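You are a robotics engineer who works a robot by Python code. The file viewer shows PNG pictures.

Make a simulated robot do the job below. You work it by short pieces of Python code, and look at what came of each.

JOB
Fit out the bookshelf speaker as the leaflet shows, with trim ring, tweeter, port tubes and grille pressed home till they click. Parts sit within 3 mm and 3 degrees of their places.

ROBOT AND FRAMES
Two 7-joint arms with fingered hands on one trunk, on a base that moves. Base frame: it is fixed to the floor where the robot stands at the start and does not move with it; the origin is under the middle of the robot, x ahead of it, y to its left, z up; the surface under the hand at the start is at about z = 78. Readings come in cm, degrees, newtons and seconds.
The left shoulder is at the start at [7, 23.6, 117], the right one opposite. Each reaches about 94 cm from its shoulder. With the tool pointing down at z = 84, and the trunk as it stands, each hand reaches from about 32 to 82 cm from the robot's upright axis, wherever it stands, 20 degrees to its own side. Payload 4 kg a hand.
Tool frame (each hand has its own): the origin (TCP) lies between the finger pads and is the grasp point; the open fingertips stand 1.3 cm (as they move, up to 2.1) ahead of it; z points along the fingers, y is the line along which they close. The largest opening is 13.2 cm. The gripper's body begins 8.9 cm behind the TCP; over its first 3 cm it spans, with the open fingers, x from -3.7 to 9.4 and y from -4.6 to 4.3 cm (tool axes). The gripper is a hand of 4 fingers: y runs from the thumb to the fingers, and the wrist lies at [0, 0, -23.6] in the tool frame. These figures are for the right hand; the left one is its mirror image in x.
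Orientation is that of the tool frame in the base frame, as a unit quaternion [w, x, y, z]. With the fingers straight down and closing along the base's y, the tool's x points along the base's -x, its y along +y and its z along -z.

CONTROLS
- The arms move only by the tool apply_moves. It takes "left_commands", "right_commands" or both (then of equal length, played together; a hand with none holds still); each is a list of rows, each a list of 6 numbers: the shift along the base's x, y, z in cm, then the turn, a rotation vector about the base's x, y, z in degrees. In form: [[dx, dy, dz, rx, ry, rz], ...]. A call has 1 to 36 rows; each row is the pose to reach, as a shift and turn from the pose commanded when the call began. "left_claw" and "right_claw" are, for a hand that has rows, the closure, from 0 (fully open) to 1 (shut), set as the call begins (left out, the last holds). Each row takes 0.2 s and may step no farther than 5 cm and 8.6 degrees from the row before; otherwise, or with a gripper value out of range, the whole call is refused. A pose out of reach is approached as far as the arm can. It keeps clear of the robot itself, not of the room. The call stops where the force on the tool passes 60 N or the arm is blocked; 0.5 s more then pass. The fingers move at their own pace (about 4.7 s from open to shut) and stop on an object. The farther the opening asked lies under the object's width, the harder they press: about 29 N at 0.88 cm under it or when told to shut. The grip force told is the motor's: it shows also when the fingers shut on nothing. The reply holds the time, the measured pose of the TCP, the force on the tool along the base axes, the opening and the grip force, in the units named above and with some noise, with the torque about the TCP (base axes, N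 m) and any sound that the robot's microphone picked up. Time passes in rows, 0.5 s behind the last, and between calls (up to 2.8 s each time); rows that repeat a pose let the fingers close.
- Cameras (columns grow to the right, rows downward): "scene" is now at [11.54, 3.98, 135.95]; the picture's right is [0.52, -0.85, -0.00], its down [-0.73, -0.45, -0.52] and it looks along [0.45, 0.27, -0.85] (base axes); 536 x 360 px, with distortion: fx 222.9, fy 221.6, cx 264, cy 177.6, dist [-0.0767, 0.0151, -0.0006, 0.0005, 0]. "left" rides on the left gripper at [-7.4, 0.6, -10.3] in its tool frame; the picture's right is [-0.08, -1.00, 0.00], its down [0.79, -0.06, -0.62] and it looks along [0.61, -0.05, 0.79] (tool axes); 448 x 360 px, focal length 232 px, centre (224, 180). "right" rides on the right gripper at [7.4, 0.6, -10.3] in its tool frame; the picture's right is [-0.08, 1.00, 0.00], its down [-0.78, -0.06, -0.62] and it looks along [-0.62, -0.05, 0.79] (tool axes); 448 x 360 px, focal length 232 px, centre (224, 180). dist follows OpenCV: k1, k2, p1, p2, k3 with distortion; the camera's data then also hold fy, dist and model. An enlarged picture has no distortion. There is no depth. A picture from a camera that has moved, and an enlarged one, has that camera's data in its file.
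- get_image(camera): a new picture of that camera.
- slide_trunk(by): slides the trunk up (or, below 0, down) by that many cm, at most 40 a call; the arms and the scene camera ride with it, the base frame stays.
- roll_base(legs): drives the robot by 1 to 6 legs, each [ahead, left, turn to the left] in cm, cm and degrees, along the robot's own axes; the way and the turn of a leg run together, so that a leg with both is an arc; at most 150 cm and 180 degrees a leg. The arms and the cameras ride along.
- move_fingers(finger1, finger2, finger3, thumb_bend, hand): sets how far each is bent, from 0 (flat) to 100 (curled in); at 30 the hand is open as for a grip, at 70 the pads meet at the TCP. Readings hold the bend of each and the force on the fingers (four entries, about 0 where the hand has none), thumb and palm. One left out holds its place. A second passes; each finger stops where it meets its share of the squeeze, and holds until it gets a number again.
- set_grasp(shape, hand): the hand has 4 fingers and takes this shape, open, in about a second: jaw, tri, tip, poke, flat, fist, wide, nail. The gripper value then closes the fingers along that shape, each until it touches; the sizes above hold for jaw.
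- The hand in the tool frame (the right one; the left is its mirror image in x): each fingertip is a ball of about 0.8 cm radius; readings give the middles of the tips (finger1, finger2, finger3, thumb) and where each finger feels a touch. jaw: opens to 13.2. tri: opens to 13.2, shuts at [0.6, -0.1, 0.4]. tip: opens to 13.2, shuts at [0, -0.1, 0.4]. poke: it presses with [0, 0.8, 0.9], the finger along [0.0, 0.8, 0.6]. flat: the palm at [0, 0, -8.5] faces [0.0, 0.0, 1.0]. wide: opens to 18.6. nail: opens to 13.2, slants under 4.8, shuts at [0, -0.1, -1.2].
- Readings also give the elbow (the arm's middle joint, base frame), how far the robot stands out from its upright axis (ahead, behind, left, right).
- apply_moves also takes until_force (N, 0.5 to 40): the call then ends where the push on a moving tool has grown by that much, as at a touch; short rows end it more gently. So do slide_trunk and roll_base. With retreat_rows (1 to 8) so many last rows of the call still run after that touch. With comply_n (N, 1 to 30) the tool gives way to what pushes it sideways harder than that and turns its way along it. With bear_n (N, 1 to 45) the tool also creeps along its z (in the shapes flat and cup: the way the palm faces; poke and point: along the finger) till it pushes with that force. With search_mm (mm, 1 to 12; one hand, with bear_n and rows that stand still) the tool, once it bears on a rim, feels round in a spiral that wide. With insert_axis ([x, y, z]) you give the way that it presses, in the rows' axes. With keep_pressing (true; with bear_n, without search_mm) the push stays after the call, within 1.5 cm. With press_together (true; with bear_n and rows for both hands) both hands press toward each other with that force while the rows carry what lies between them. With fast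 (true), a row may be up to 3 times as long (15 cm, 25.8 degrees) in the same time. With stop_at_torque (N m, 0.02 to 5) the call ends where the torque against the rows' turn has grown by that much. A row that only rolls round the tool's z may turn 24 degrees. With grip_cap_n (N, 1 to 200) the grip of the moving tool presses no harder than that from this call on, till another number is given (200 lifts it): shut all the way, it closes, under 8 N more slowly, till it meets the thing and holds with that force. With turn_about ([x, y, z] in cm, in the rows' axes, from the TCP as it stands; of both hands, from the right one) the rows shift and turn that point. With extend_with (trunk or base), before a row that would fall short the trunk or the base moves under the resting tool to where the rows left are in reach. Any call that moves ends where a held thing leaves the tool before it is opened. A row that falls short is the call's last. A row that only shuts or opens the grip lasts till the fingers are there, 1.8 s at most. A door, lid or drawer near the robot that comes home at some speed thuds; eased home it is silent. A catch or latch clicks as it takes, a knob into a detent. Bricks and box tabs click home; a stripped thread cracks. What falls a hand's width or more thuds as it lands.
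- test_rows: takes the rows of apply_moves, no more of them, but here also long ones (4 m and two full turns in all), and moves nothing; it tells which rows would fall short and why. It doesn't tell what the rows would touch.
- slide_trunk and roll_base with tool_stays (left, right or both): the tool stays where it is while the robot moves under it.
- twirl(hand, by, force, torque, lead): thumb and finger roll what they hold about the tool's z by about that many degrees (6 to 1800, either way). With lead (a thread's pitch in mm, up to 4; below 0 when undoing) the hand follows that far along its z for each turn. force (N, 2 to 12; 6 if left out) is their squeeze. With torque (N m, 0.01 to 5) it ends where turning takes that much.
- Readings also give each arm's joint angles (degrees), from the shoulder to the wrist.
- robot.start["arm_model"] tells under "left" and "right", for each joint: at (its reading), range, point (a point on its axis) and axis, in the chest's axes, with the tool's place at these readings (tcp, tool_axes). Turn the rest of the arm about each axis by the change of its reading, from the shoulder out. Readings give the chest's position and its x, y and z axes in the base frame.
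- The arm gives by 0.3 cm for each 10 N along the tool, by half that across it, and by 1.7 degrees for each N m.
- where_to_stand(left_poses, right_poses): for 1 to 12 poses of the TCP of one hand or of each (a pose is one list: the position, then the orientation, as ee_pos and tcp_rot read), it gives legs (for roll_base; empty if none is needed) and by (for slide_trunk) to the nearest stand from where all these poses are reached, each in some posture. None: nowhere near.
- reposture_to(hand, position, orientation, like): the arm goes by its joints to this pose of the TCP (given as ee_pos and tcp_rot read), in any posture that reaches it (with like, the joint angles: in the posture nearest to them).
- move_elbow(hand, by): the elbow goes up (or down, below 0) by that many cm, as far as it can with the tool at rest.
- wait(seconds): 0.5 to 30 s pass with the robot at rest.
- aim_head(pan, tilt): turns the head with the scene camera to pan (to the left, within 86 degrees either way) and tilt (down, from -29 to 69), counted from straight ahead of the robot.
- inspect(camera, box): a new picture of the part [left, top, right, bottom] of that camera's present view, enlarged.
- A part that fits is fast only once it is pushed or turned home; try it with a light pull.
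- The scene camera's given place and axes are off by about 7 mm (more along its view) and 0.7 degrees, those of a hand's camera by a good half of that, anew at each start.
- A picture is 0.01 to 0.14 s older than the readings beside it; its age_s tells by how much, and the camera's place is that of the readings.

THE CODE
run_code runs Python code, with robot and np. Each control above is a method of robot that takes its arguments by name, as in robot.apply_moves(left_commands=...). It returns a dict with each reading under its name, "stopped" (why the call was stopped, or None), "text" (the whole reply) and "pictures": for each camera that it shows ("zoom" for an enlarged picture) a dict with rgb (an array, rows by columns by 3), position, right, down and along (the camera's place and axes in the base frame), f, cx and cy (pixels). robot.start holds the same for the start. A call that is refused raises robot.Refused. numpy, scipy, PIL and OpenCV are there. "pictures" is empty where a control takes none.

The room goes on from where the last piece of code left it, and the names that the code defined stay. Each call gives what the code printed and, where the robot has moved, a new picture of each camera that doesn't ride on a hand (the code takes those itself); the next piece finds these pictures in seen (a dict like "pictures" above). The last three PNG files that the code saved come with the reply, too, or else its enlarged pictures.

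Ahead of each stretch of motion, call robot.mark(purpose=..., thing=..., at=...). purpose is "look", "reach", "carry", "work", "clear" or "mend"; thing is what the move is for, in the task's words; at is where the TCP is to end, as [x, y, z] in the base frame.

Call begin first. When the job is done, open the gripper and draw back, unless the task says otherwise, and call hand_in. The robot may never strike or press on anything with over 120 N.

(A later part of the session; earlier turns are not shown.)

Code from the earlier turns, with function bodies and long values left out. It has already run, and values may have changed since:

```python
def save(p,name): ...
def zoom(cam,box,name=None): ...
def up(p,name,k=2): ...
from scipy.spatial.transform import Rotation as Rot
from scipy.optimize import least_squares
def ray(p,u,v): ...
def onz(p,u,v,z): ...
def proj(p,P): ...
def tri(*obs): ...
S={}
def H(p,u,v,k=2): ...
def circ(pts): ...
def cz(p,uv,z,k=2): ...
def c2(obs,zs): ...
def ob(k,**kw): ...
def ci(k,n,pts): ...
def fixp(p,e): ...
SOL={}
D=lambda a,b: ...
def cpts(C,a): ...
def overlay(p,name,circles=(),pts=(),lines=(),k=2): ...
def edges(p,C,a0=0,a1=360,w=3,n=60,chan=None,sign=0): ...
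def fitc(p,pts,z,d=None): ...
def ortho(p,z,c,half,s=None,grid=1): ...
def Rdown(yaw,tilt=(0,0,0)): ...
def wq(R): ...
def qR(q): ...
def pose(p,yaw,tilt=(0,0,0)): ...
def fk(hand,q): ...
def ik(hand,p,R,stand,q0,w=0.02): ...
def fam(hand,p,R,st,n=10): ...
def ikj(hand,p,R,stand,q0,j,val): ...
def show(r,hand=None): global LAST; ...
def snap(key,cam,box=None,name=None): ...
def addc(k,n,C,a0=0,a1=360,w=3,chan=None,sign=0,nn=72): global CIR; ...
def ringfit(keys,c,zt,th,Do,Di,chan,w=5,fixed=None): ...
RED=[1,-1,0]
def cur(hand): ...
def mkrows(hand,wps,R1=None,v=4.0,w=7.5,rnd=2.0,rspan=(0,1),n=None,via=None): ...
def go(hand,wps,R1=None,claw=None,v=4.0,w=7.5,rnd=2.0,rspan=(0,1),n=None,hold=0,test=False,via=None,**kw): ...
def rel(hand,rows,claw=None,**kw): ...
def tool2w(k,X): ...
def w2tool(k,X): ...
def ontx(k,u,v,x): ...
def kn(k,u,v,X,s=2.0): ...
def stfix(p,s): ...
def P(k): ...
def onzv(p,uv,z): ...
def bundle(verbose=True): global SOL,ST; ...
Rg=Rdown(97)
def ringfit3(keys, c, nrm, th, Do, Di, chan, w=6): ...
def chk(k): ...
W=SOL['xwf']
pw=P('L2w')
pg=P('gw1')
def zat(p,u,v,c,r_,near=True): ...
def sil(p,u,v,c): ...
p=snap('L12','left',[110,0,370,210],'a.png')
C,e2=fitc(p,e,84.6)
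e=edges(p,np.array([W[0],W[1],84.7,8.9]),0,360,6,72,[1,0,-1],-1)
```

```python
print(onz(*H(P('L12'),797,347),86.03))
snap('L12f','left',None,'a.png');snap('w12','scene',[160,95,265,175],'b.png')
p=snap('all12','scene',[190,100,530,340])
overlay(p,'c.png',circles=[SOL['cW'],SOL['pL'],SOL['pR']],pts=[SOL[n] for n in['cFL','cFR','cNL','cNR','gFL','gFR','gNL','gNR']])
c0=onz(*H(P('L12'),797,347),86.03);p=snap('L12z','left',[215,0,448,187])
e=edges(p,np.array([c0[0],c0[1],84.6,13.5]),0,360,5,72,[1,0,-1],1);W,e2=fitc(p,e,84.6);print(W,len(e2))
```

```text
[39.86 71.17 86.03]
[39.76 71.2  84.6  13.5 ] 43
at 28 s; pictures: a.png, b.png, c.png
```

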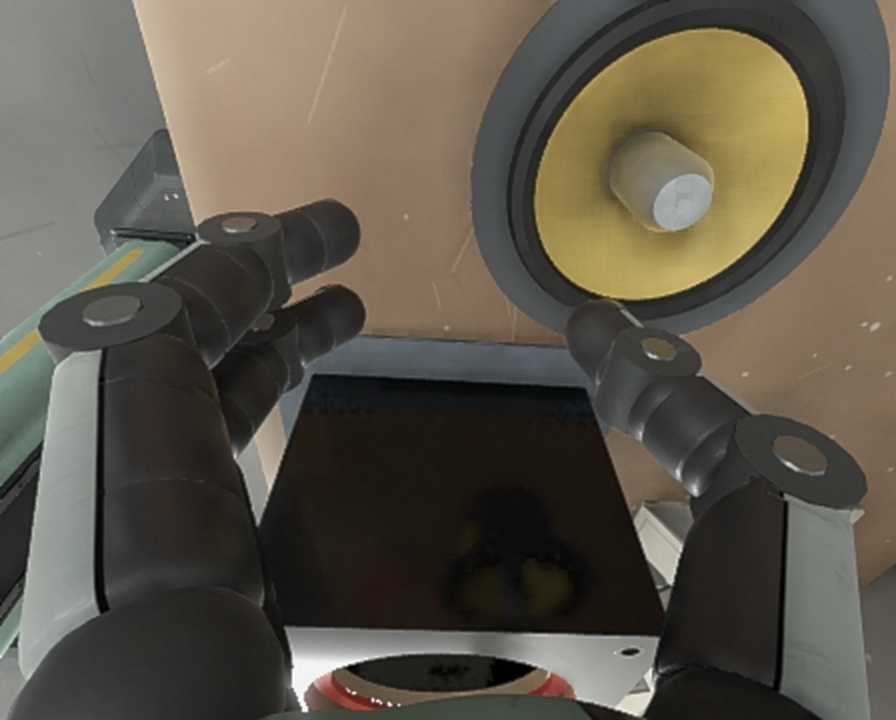

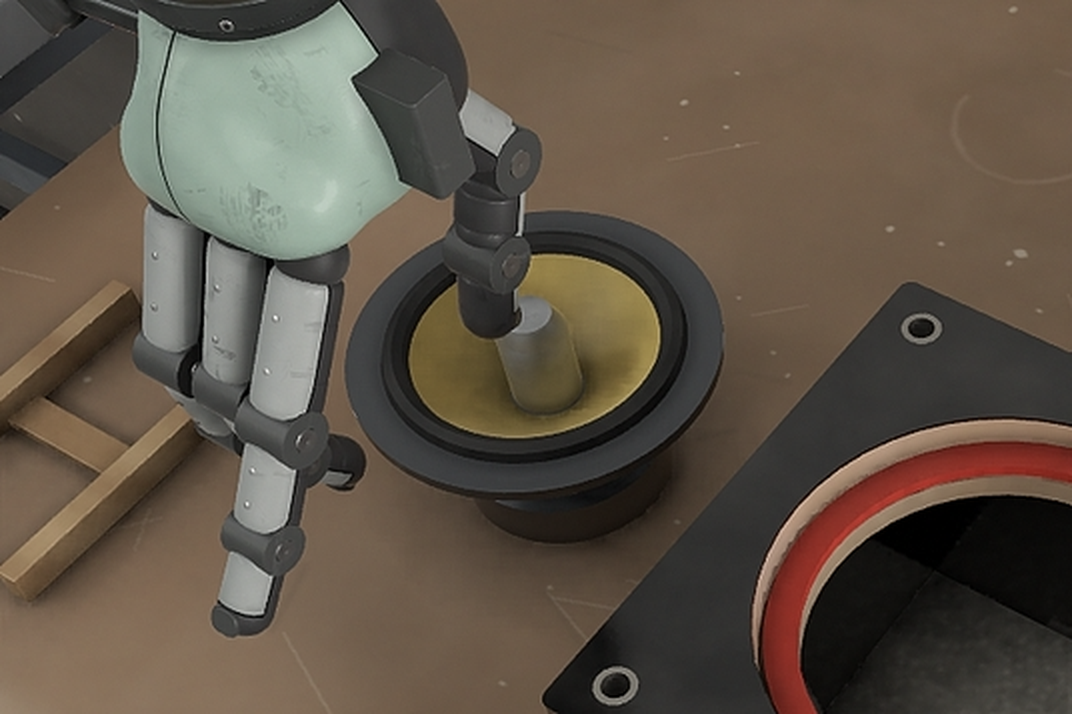

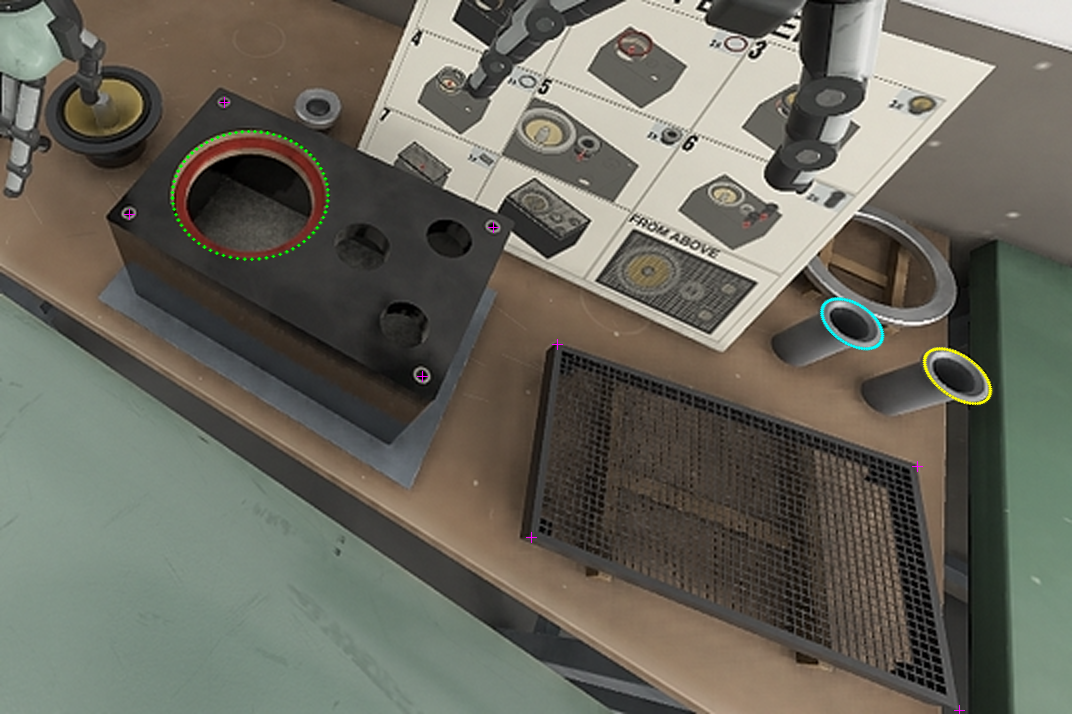

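```python
tg=np.array([39.77,71.2,84.8])-Rg.apply([-.05,-.05,0])
robot.mark(purpose='reach',thing='woofer',at=tg.tolist())
r=go('left',[tg+[-.5,-.2,5.5],tg+[0,0,3.2]],Rg,v=2.5,rnd=1,claw=1-3.6/13.2)
p=snap('L13z','left',[110,0,370,230])
e=edges(p,np.array([W[0],W[1],84.7,9.0]),0,360,8,72,[1,0,-1],-1);C,e2=fitc(p,e,84.7);print(C,len(e2))
if np.linalg.norm(C[:2]-W[:2])<.3 and len(e2)>30:
    tg=np.array([C[0],C[1],84.8])-Rg.apply([-.05,-.05,0])
    r=go('left',[tg+[0,0,2],tg],Rg,v=1.0,rnd=.5,until_force=5)
snap('L13','left',None,'b.png');snap('w13','scene',[175,100,255,160],'c.png');
```

```text
time: 29.3
left_ee_pos: [39.66, 71.41, 88.29]
left_tcp_rot: [-0.002, 0.749, -0.662, 0.001]
left_ft_force: [0.1, -0.9, 0.4]
left_wrist_torque: [0.03, -0.01, -0.05]
left_gripper_width: 3.54
left_grip_force: 0.2
left_shape: tri
left_bend: [59.0, 59.0, 1.0, 59.0]
left_finger forces: [0.0, 0.0, 0.0, 0.1, 0.0, 0.0]
left_fingertips: [[-2.28, 2.59, 0.5], [-0.01, 2.65, 0.73], [2.28, 10.22, -1.23], [-0.03, -2.8, 0.42]]
left_joint angles: [-26.3, 122.6, 8.9, 116.8, -58.1, 16.2, -47.2]
left_elbow: [14.31, 77.32, 133.09]
left joints allow a turn about the tool's z of: [130.0, -220.0]
robot x, y, heading: [1.93, 23.26, 6.2]
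chest position: [1.98, 23.23, 117.05]
[39.79 71.38 84.7   8.97] 54
time: 31.4
left_ee_pos: [39.89, 71.15, 85.27]
left_tcp_rot: [-0.003, 0.749, -0.662, 0.0]
left_ft_force: [1.1, -1.4, 4.4]
left_wrist_torque: [0.08, 0.04, -0.02]
left_gripper_width: 3.42
left_grip_force: 0.1
left_shape: tri
left_bend: [60.0, 59.0, 1.0, 60.0]
left_finger forces: [4.0, 0.0, 0.0, 0.0, 0.0, 0.0]
left_fingertips: [[-2.26, 2.4, 0.48], [-0.01, 2.65, 0.73], [2.32, 10.27, -1.29], [-0.03, -2.8, 0.42]]
left_touch: [[-2.91, 2.28, 1.42], -, -, -]
left_joint angles: [-31.9, 122.6, 9.8, 115.9, -54.8, 13.3, -46.6]
left_elbow: [16.01, 77.56, 132.05]
left joints allow a turn about the tool's z of: [130.0, -220.0]
robot x, y, heading: [1.93, 23.26, 6.2]
chest position: [2.06, 23.37, 117.12]
stopped in row 5 (left hand): the force on the tool changed by as much as was asked; the commanded pose now lies on the row's line, as far along as the tool got
at 31 s; pictures: scene, b.png, c.png
```

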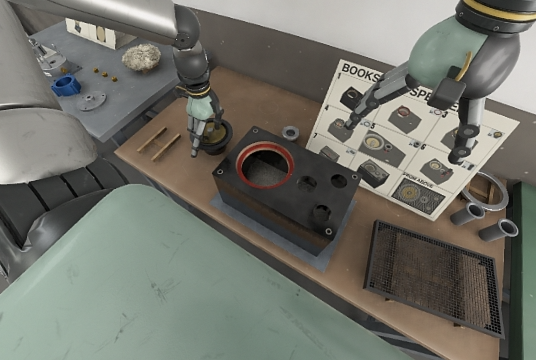

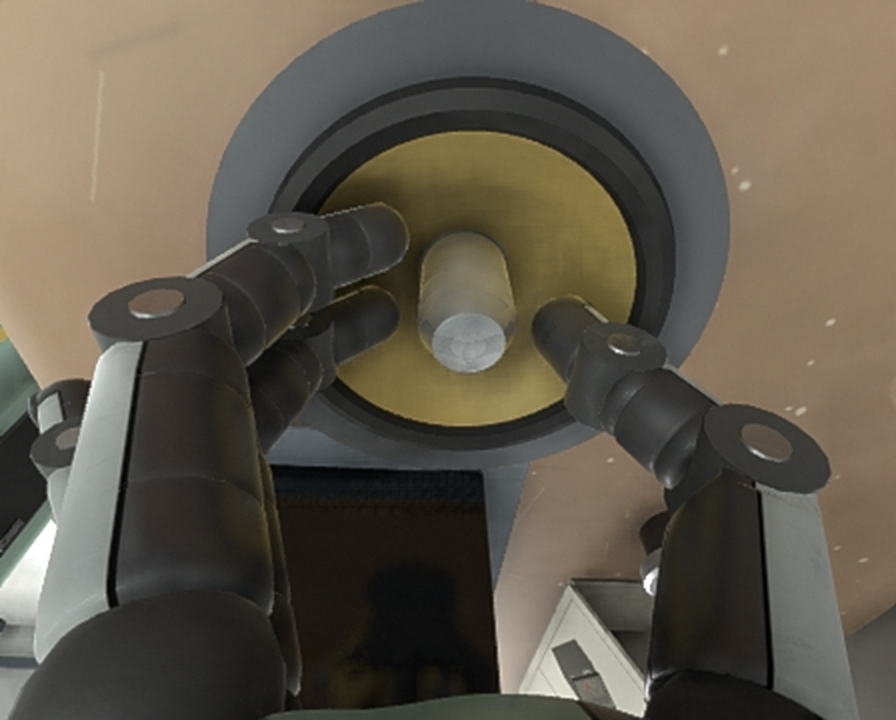

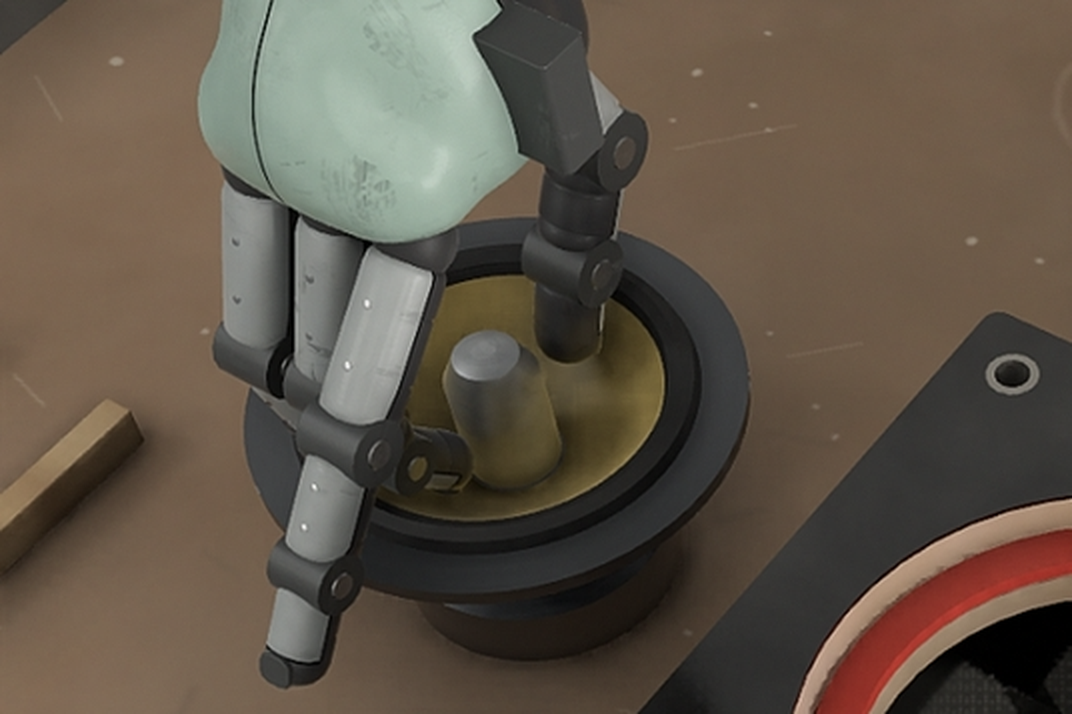

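```python
r=rel('left',[[0,.05,0],[0,.08,-.1],[0,.08,-.15]]+[[0,.08,-.15]]*6,claw=1)
snap('L14','left',None,'b.png');
```

```text
time: 34.8
left_ee_pos: [39.84, 71.26, 85.14]
left_tcp_rot: [0.001, 0.749, -0.663, -0.001]
left_ft_force: [1.8, -1.0, 0.2]
left_mean force: [2.23, -0.65, 0.04]
left_wrist_torque: [0.01, 0.12, -0.02]
left_gripper_width: 1.35
left_grip_force: 28.8
left_shape: tri
left_bend: [80.0, 63.0, 22.0, 64.0]
left_finger forces: [0.0, 19.6, 0.0, 0.1, 21.8, 0.0]
left_fingertips: [[-2.32, -1.31, -0.52], [-0.04, 1.92, 0.4], [2.24, 8.27, 0.16], [0.0, -1.76, 0.27]]
left_touch: [-, [0.0, 1.5, 0.43], -, [0.03, -1.07, 0.25]]
left_joint angles: [-32.3, 122.6, 9.8, 115.5, -54.7, 13.6, -46.9]
left_elbow: [16.06, 77.22, 131.49]
left joints allow a turn about the tool's z of: [130.0, -220.0]
robot x, y, heading: [1.93, 23.26, 6.2]
chest position: [2.09, 23.41, 117.12]
at 35 s; pictures: scene, b.png
```

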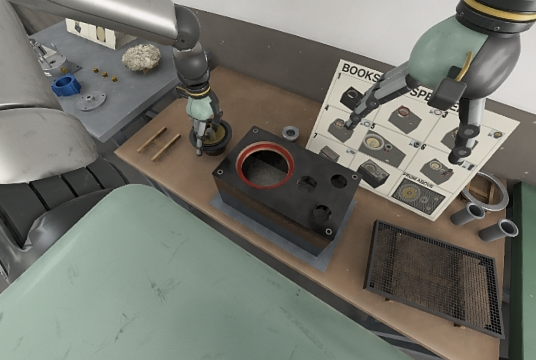

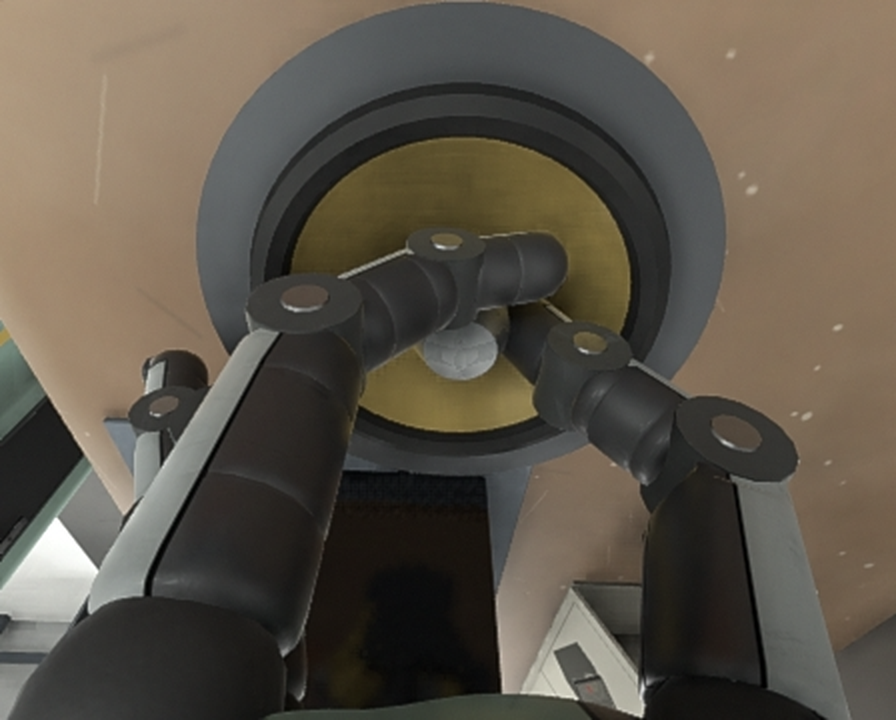

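```python
robot.mark(purpose='carry',thing='woofer',at=[36.5,46.9,93.5])
r=show(robot.move_fingers(finger3=0,hand='left'),'left')
if r['left_finger forces'][1]>12:
    p,_=cur('left');r=go('left',[p+[0,0,3.5]],v=1.5)
    snap('L15','left',None,'b.png')
```

```text
time: 35.7
left_ee_pos: [39.84, 71.27, 85.13]
left_tcp_rot: [0.001, 0.749, -0.663, -0.001]
left_ft_force: [2.3, -1.0, -0.6]
left_mean force: [2.42, -0.81, 0.17]
left_wrist_torque: [0.0, 0.18, -0.01]
left_gripper_width: 0.96
left_grip_force: 20.5
left_shape: fingers
left_bend: [80.0, 63.0, 0.0, 64.0]
left_finger forces: [0.0, 19.6, 0.0, 0.1, 21.7, 0.0]
left_fingertips: [[-2.32, -1.31, -0.52], [-0.04, 1.92, 0.4], [2.29, 10.34, -1.19], [0.0, -1.76, 0.27]]
left_touch: [-, [-0.03, 1.5, 0.53], -, [0.0, -1.07, 0.11]]
left_joint angles: [-32.3, 122.6, 9.8, 115.5, -54.7, 13.6, -46.9]
left_elbow: [16.06, 77.22, 131.49]
robot x, y, heading: [1.93, 23.26, 6.2]
chest position: [2.09, 23.41, 117.12]
time: 37.0
left_ee_pos: [39.84, 71.2, 88.45]
left_tcp_rot: [0.0, 0.749, -0.663, 0.0]
left_ft_force: [-0.8, 0.8, -8.9]
left_wrist_torque: [-0.01, 0.02, -0.03]
left_gripper_width: 0.91
left_grip_force: 18.5
left_shape: fingers
left_bend: [80.0, 61.0, 0.0, 65.0]
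left_finger forces: [0.1, 19.0, 0.1, 0.0, 17.7, 0.0]
left_fingertips: [[-2.32, -1.31, -0.52], [0.04, 2.09, 0.72], [2.29, 10.31, -1.3], [0.05, -1.49, 0.22]]
left_touch: [-, [-0.07, 1.69, 0.58], -, [-0.02, -0.77, 0.39]]
left_joint angles: [-26.2, 123.0, 9.0, 116.9, -58.1, 16.8, -46.9]
left_elbow: [14.43, 77.15, 132.94]
left joints allow a turn about the tool's z of: [130.0, -220.0]
robot x, y, heading: [1.93, 23.26, 6.2]
chest position: [2.15, 23.41, 117.03]
at 37 s; pictures: scene, b.png
```

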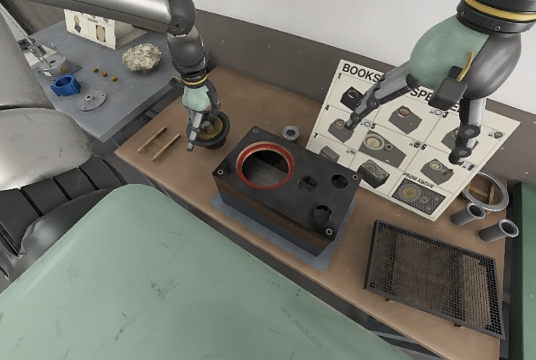

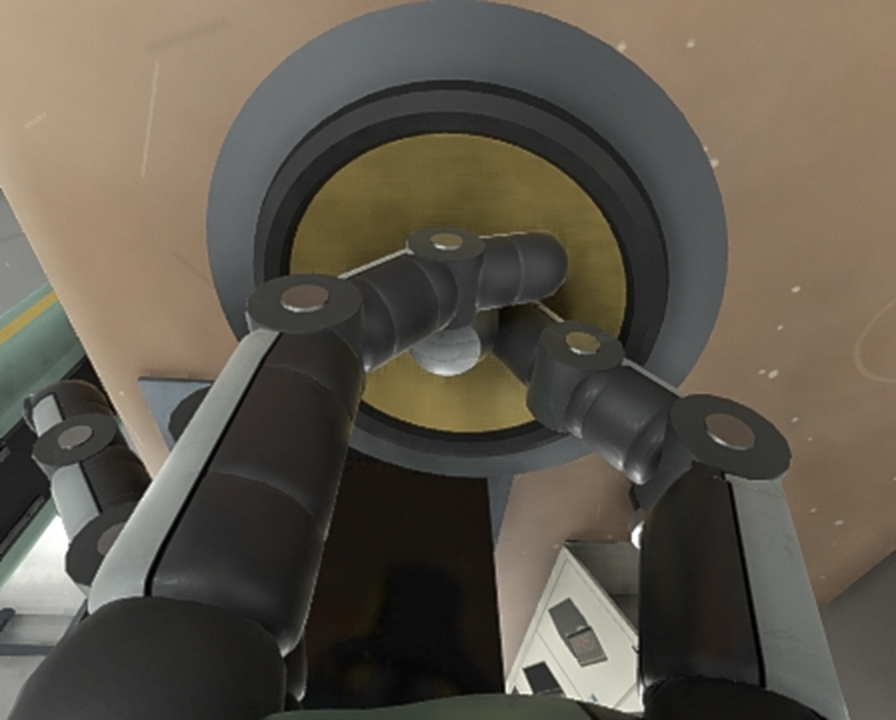

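```python
def locp(p,x):
    n=np.array([x[3],x[4],1]);n/=np.linalg.norm(n);ax=np.cross(n,[0,0,1]);R=Rot.from_rotvec(ax*(np.arcsin(np.linalg.norm(ax))/max(np.linalg.norm(ax),1e-9)))
    q=dict(p);q['position']=R.apply(p['position']-x[:3])
    for a in('right','down','along'): q[a]=R.apply(p[a])
    return q
def fit3(specs,c,tilt=(0,0),ws=(10,6,3,2.5),name=None,fix=()):
    # specs: (key,dz,D,a0,a1,chan,sign)
    x=np.r_[c,np.radians(tilt)]+1e-3;PP={s[0]:P(s[0]) for s in specs};free=[i for i in range(5) if i not in fix]
    for w in ws:
        E=[(k,dz,Dm,edges(locp(PP[k],x),np.array([0,0,dz,Dm]),a0,a1,w,int((a1-a0)/5),ch,sg)) for k,dz,Dm,a0,a1,ch,sg in specs]
        E=[e for e in E if len(e[3])]
        def f(y):
            xx=x.copy();xx[free]=y;L={k:locp(PP[k],xx) for k in PP}
            return np.concatenate([np.linalg.norm(onzv(L[k],e,dz)[:,:2],axis=1)-Dm/2 for k,dz,Dm,e in E])
        s=least_squares(f,x[free],loss='cauchy',f_scale=.05 if w<5 else .12,x_scale=np.array([1,1,1,.2,.2])[free]);x[free]=s.x
    if name:
        for k,nm in zip(PP,name): overlay(locp(PP[k],x),nm,circles=[[0,0,s_[1],s_[2]] for s_ in specs if s_[0]==k])
    print('fit',x[:3],'tilt',np.degrees(x[3:]),'res',round(float(np.median(np.abs(s.fun))),3),len(s.fun));return x
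YB=[1,0,-1]
snap('w15','scene',[175,95,250,160])
for k in ['L14','L15']:
    x=fit3([(k,0,8.97,0,360,YB,-1),(k,-.1,13.5,-30,210,YB,1)],tool2w(k,[0,0,.45]));print(w2tool(k,x[:3]))
x=fit3([(k,0,8.97,0,360,YB,-1),(k,-.1,13.5,-30,210,YB,1),('w15',0,8.97,0,360,YB,-1),('w15',-.1,13.5,-30,140,YB,1)],x[:3],np.degrees(x[3:]),name=['a.png','b.png']);print(w2tool(k,x[:3]))
```

```text
fit [39.51 71.28 84.84] tilt [-0.02 -0.44] res 0.009 91
[-0.06  0.32  0.3 ]
fit [39.26 71.26 87.98] tilt [-7.3  -0.42] res 0.008 91
[-0.13  0.57  0.47]
fit [39.22 71.21 87.88] tilt [-7.49 -0.09] res 0.026 151
[-0.09  0.61  0.57]
at 37 s; pictures: a.png, b.png
```

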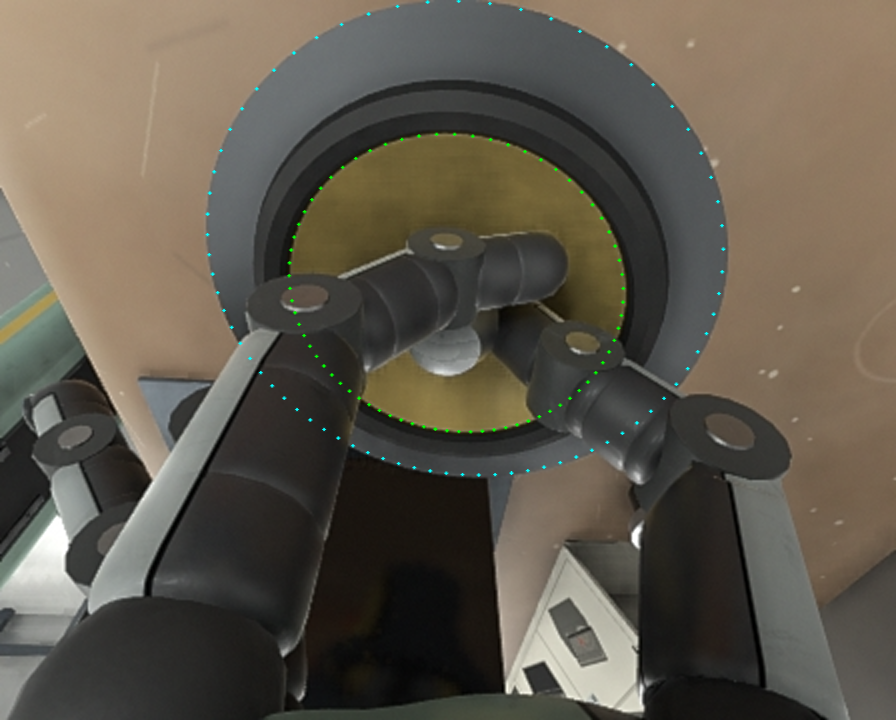

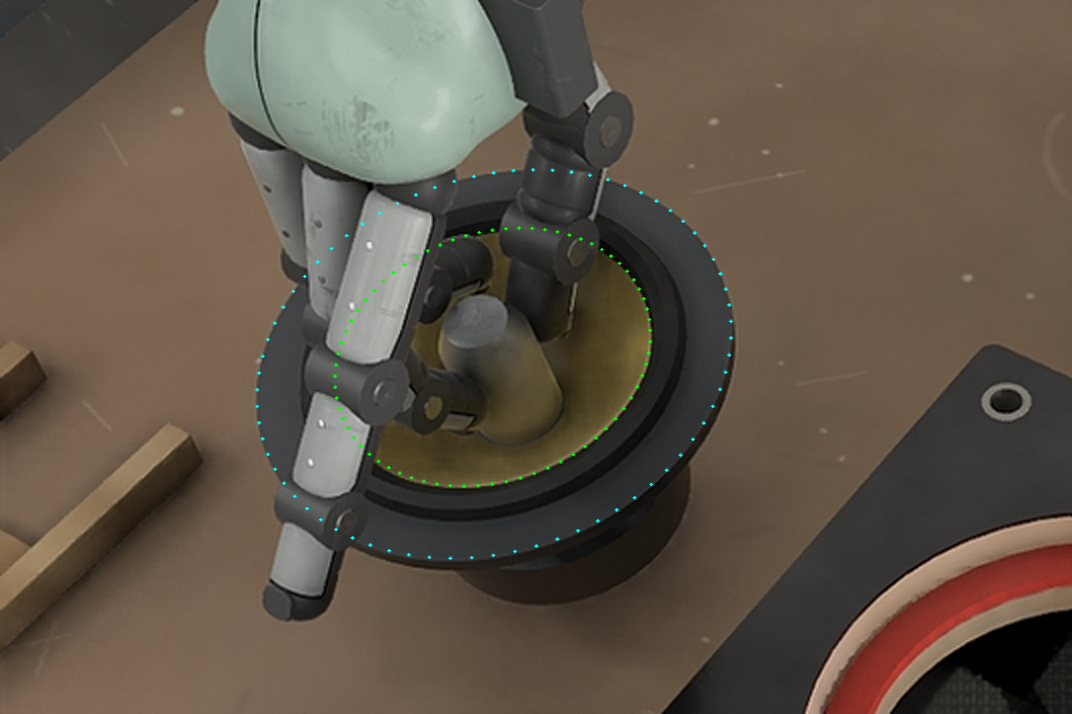

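```python
def wfit(k,t0,tilt=(0,0),name=None):
    snap(k,'left')
    x=fit3([(k,0,8.97,0,360,YB,-1)]+([(k,-.1,13.5,-30,210,None,0)]),tool2w(k,t0),tilt,name=name,ws=(6,3,2,2));t=w2tool(k,x[:3]);print('in tool',t);return x,t
def level(R,x,f=1.0): return Rot.from_rotvec(np.array([x[4],-x[3],0])*f)*R
p,R=cur('left');Rw=level(R,np.r_[0,0,0,np.radians([-7.3,-.6])])
r=go('left',[p+[0,0,6]],Rw,v=2.5)
x,t=wfit('L16',[-.13,.57,.47])
if abs(t[2]-.47)<.12 and r['left_finger forces'][1]>12:
    Rw=level(cur('left')[1],x);tg=np.array([36.48,46.88,100.0])-Rw.apply(t);p,_=cur('left')
    r=go('left',[[p[0],p[1]-1,103.3],[tg[0],tg[1],103.3],tg+[0,0,.6]],Rw,v=2.8,rnd=1.6)
    x,t=wfit('L17',t,name=['a.png']);snap('h17','scene',[205,100,325,195],'b.png')
```

```text
time: 38.3
left_ee_pos: [39.73, 71.39, 94.51]
left_tcp_rot: [0.045, 0.748, -0.661, -0.043]
left_ft_force: [-0.6, 0.1, -8.0]
left_wrist_torque: [0.01, -0.06, -0.03]
left_gripper_width: 0.9
left_grip_force: 18.8
left_shape: fingers
left_bend: [80.0, 61.0, 0.0, 65.0]
left_finger forces: [0.0, 18.6, 0.1, 0.1, 18.6, 0.1]
left_fingertips: [[-2.32, -1.31, -0.52], [0.01, 2.17, 0.71], [2.29, 10.31, -1.3], [0.05, -1.49, 0.22]]
left_touch: [-, [0.0, 1.66, 0.62], -, [0.04, -0.8, 0.31]]
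left_joint angles: [-24.8, 131.0, 11.6, 110.8, -64.6, 31.7, -50.0]
left_elbow: [15.71, 74.2, 136.82]
left joints allow a turn about the tool's z of: [130.0, -220.0]
robot x, y, heading: [1.93, 23.26, 6.2]
chest position: [2.15, 23.41, 117.04]
fit [39.16 71.5  94.22] tilt [-1.07  0.49] res 0.009 96
in tool [-0.18  0.51  0.36]
time: 42.2
left_ee_pos: [36.93, 46.53, 100.82]
left_tcp_rot: [0.048, 0.747, -0.661, -0.053]
left_ft_force: [0.6, 0.4, -7.4]
left_wrist_torque: [0.01, -0.03, 0.0]
left_gripper_width: 0.9
left_grip_force: 17.9
left_shape: fingers
left_bend: [80.0, 61.0, 0.0, 65.0]
left_finger forces: [0.1, 18.5, 0.0, 0.0, 18.6, 0.1]
left_fingertips: [[-2.32, -1.31, -0.52], [0.01, 2.17, 0.71], [2.29, 10.31, -1.3], [0.05, -1.49, 0.22]]
left_touch: [-, [-0.01, 1.62, 0.64], -, [-0.03, -0.8, 0.21]]
left_joint angles: [-35.6, 141.5, 53.8, 130.0, -66.9, 39.9, -5.0]
left_elbow: [21.96, 68.64, 139.42]
left joints allow a turn about the tool's z of: [160.0, -180.0]
robot x, y, heading: [1.93, 23.26, 6.2]
chest position: [2.22, 23.29, 117.02]
fit [ 36.37  46.62 100.27] tilt [-0.49 -0.13] res 0.008 94
in tool [-0.15  0.46  0.63]
at 42 s; pictures: scene, a.png, b.png
```

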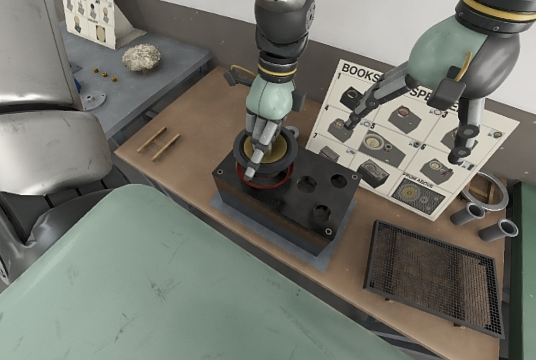

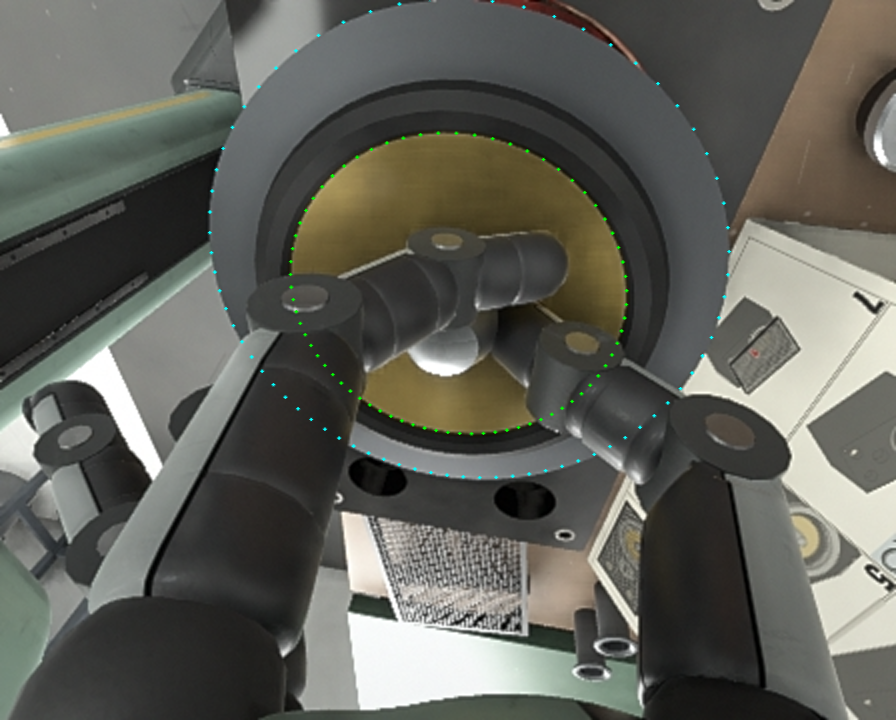

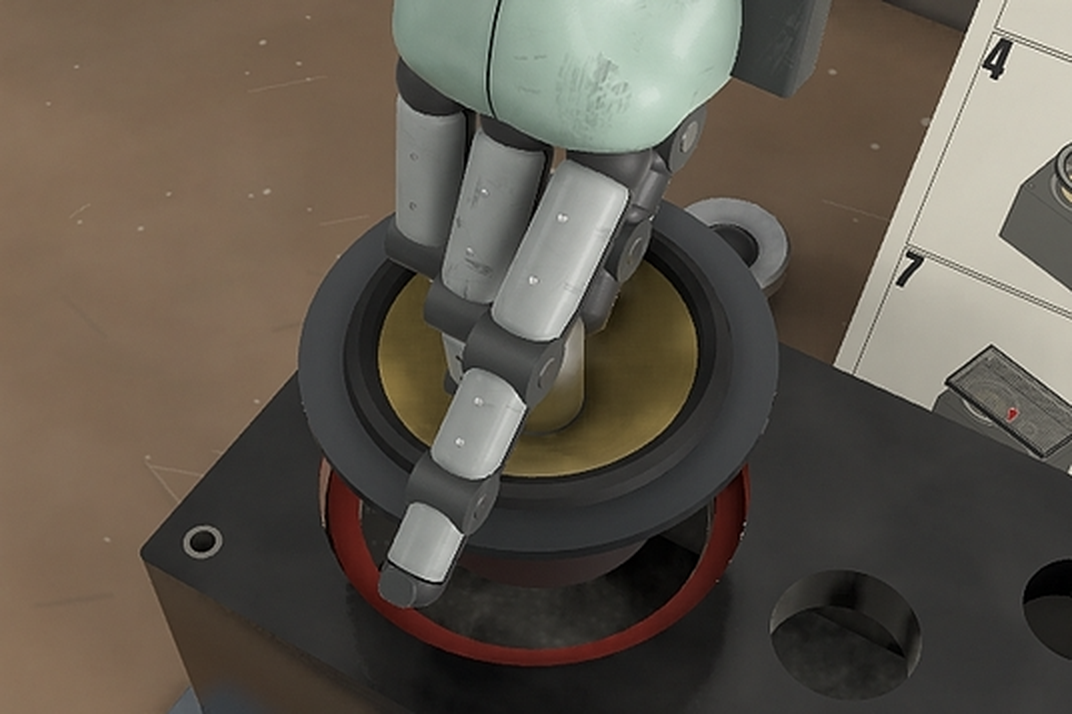

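```python
p,R=cur('left')
r=go('left',[p+[.12,.26,-2],p+[.12,.26,-5.9]],v=1.5,rnd=.5,until_force=5)
x,t=wfit('L18',t,name=['a.png']);snap('h18','scene',[215,125,315,197])
x2=fit3([('L18',0,8.97,0,360,YB,-1),('L18',-.1,13.5,-30,210,None,0),('h18',0,8.97,0,360,YB,-1),('h18',-.1,13.5,-60,130,None,0)],x[:3],np.degrees(x[3:]),ws=(5,3,2,2))
overlay(P('L18'),'a.png',circles=[SOL['cW']],pts=[SOL[n] for n in['cFL','cFR','cNL','cNR']])
overlay(P('h18'),'b.png',circles=[SOL['cW'],[x2[0],x2[1],x2[2]-.1,13.5]],pts=[SOL[n] for n in['cFL','cFR','cNL','cNR']])
```

```text
time: 45.0
left_ee_pos: [37.19, 46.85, 94.99]
left_tcp_rot: [0.049, 0.747, -0.661, -0.052]
left_ft_force: [0.1, 0.4, -8.1]
left_wrist_torque: [-0.04, -0.06, 0.04]
left_gripper_width: 0.9
left_grip_force: 18.9
left_shape: fingers
left_bend: [80.0, 61.0, 0.0, 65.0]
left_finger forces: [0.1, 18.5, 0.0, 0.1, 18.5, 0.1]
left_fingertips: [[-2.32, -1.31, -0.52], [0.01, 2.17, 0.71], [2.29, 10.31, -1.3], [0.05, -1.49, 0.22]]
left_touch: [-, [-0.04, 1.76, 0.6], -, [-0.09, -0.77, 0.27]]
left_joint angles: [-44.9, 140.5, 53.8, 131.1, -66.0, 30.0, -4.2]
left_elbow: [25.1, 69.6, 136.17]
left joints allow a turn about the tool's z of: [170.0, -170.0]
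robot x, y, heading: [1.93, 23.26, 6.2]
chest position: [2.26, 23.31, 117.0]
fit [36.56 46.87 94.6 ] tilt [-0.48 -0.42] res 0.01 92
in tool [-0.09  0.56  0.48]
fit [36.51 46.85 94.57] tilt [-1.3  -0.46] res 0.025 176
at 45 s; pictures: scene, a.png, b.png
```

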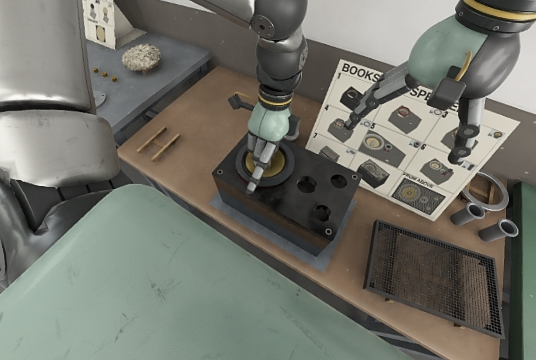

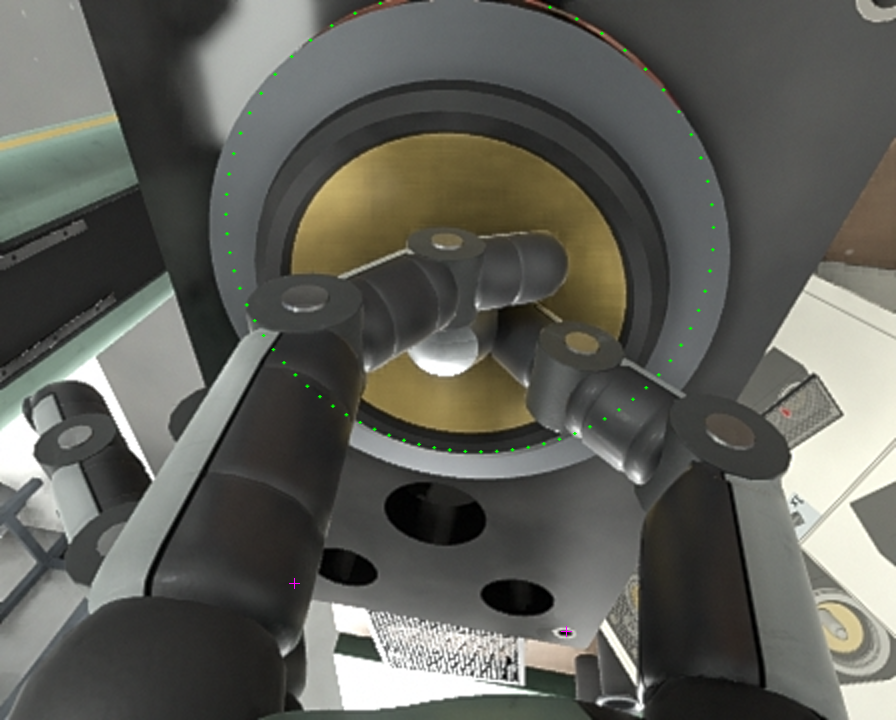

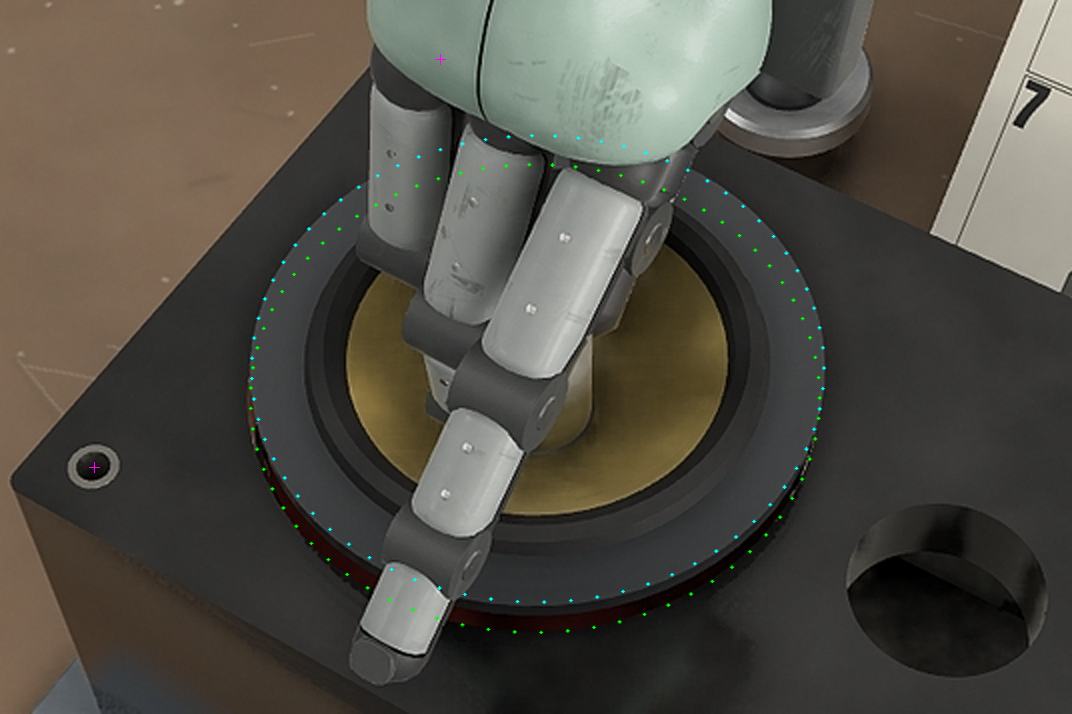

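```python
r=rel('left',[[-.04,.02,-z] for z in(.3,.6,.9,1.2,1.45,1.65,1.8,1.95)],until_force=7.5)
x,t=wfit('L19',t,name=['a.png']);snap('h19','scene',[215,125,315,197],'b.png');
```

```text
time: 47.3
left_ee_pos: [37.28, 46.94, 93.32]
left_tcp_rot: [0.049, 0.747, -0.661, -0.053]
left_ft_force: [0.3, -0.7, -5.8]
left_wrist_torque: [0.0, 0.01, 0.05]
left_gripper_width: 0.86
left_grip_force: 18.9
left_shape: fingers
left_bend: [80.0, 61.0, 0.0, 65.0]
left_finger forces: [0.0, 19.4, 0.0, 0.0, 19.5, 0.0]
left_fingertips: [[-2.32, -1.31, -0.52], [0.01, 2.17, 0.71], [2.29, 10.31, -1.3], [-0.02, -1.43, 0.24]]
left_touch: [-, [0.0, 1.72, 0.67], -, [0.04, -0.83, 0.22]]
left_joint angles: [-46.8, 141.0, 52.4, 131.0, -64.6, 27.5, -4.0]
left_elbow: [26.11, 69.54, 135.48]
left joints allow a turn about the tool's z of: [170.0, -170.0]
robot x, y, heading: [1.93, 23.25, 6.2]
chest position: [2.23, 23.27, 117.0]
stopped in row 8 (left hand): the force on the tool changed by as much as was asked; the commanded pose now lies on the row's line, as far along as the tool got
fit [36.64 46.98 93.01] tilt [ 0.55 -1.81] res 0.022 82
in tool [-0.11  0.58  0.4 ]
at 47 s; pictures: scene, a.png, b.png
```

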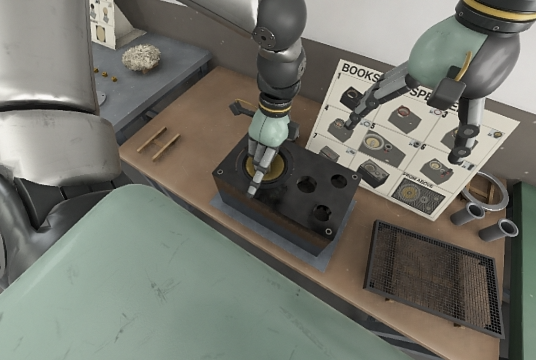

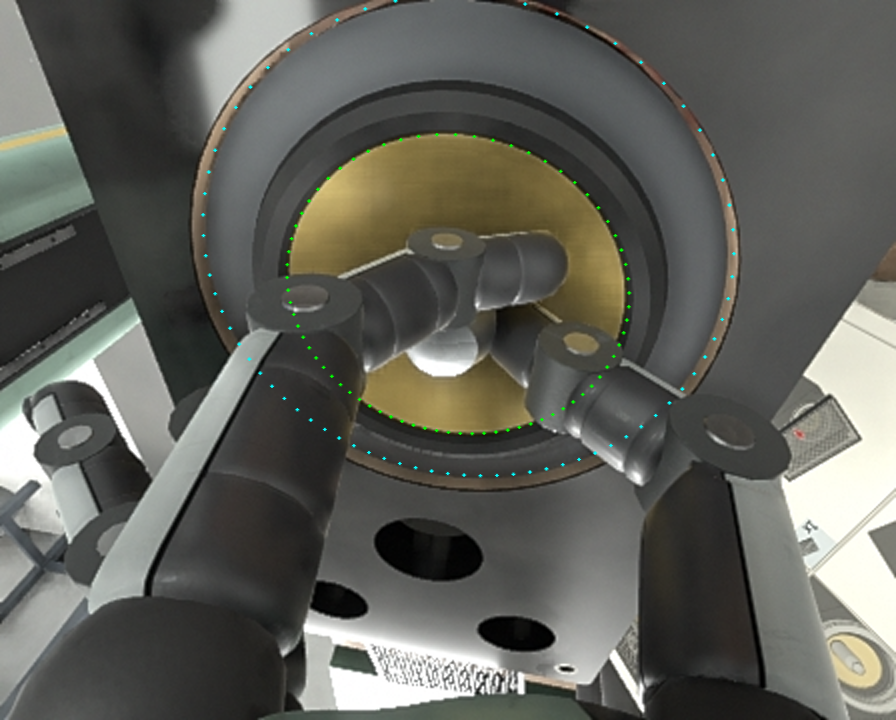

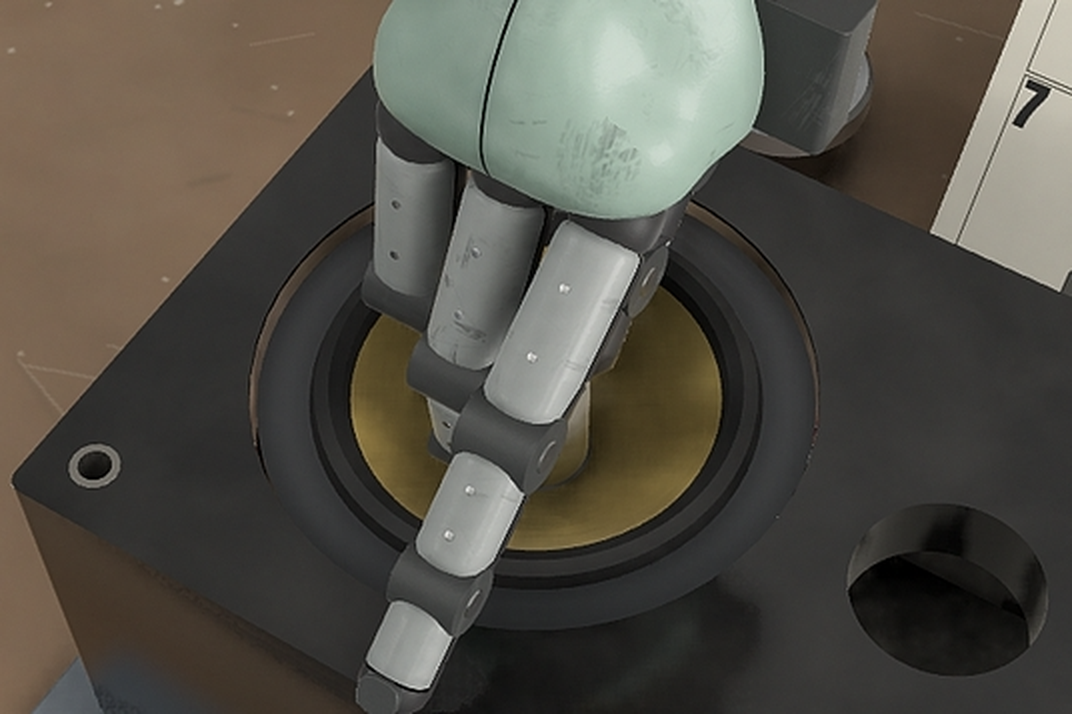

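```python
robot.mark(purpose='clear',thing='woofer',at=[46,69,103])
r=show(robot.move_fingers(finger2=58,thumb_bend=62,hand='left'),'left')
if max(r['left_finger forces'])<3:
    p,_=cur('left')
    r=go('left',[p+[0,0,7],[46,69,103]],Rg,rnd=1.8,rspan=(.2,1))
    snap('h20','scene',[222,132,312,192],'a.png');snap('L20','left',None,'b.png')
    x=fit3([('L20',0,8.97,0,360,YB,-1),('h20',0,8.97,0,360,YB,-1)],[36.5,46.9,93.0],ws=(6,3,2,2))
ti={'tr':[(323,200),(350,145),(440,119),(550,143),(635,205),(666,280),(635,345),(540,367),(430,340),(350,275)],'Rtr':[(316,510),(360,433),(500,390),(620,418),(679,510),(630,605),(500,644),(370,605)],'tr1':[(500,49),(600,88),(690,160),(740,240),(738,305),(690,337),(600,337),(500,300),(410,225)]}
for z in [80.8,81.2,81.6,82]: print(z,[cz(P(k),v,z) for k,v in ti.items()])
```

```text
time: 48.6
left_ee_pos: [37.28, 46.95, 93.28]
left_tcp_rot: [0.049, 0.747, -0.661, -0.053]
left_ft_force: [1.3, 0.3, -0.1]
left_mean force: [-0.03, -0.18, -0.48]
left_wrist_torque: [0.02, -0.03, -0.01]
left_gripper_width: 1.02
left_grip_force: 1.1
left_shape: fingers
left_bend: [80.0, 57.0, 0.0, 67.0]
left_finger forces: [0.0, 0.0, 0.1, 0.0, 1.0, 0.0]
left_fingertips: [[-2.32, -1.31, -0.52], [-0.02, 2.93, 0.61], [2.29, 10.31, -1.3], [-0.1, -1.66, 0.42]]
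left_touch: [-, -, -, [-0.05, -0.82, 0.62]]
left_joint angles: [-46.8, 140.9, 52.4, 131.1, -64.6, 27.3, -4.0]
left_elbow: [26.16, 69.53, 135.39]
robot x, y, heading: [1.93, 23.26, 6.2]
chest position: [2.21, 23.27, 117.01]
time: 51.8
left_ee_pos: [45.59, 68.85, 102.99]
left_tcp_rot: [0.001, 0.749, -0.663, -0.002]
left_ft_force: [0.9, 1.0, -0.2]
left_wrist_torque: [0.01, 0.01, 0.02]
left_gripper_width: 1.01
left_grip_force: 0.0
left_shape: fingers
left_bend: [80.0, 57.0, 0.0, 67.0]
left_finger forces: [0.1, 0.0, 0.0, 0.0, 0.0, 0.0]
left_fingertips: [[-2.32, -1.31, -0.52], [-0.06, 2.88, 0.5], [2.29, 10.31, -1.3], [0.0, -1.6, 0.51]]
left_joint angles: [-23.8, 134.4, 23.0, 104.5, -70.5, 36.2, -49.9]
left_elbow: [16.22, 72.39, 138.92]
left joints allow a turn about the tool's z of: [130.0, -220.0]
robot x, y, heading: [1.93, 23.26, 6.2]
chest position: [2.19, 23.33, 116.98]
fit [36.36 46.75 93.08] tilt [0.15 0.35] res 0.008 72
80.8 [array([77.8 , -4.53, 11.7 ,  0.07]), array([77.83, -4.46, 11.73,  0.05]), array([77.76, -4.55, 11.57,  0.08])]
81.2 [array([77.32, -4.48, 11.62,  0.07]), array([77.41, -4.43, 11.62,  0.05]), array([77.29, -4.32, 11.48,  0.08])]
81.6 [array([76.84, -4.42, 11.53,  0.07]), array([76.98, -4.4 , 11.5 ,  0.05]), array([76.82, -4.08, 11.4 ,  0.08])]
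82 [array([76.37, -4.36, 11.45,  0.07]), array([76.56, -4.38, 11.39,  0.05]), array([76.35, -3.85, 11.32,  0.08])]
at 52 s; pictures: scene, a.png, b.png
```

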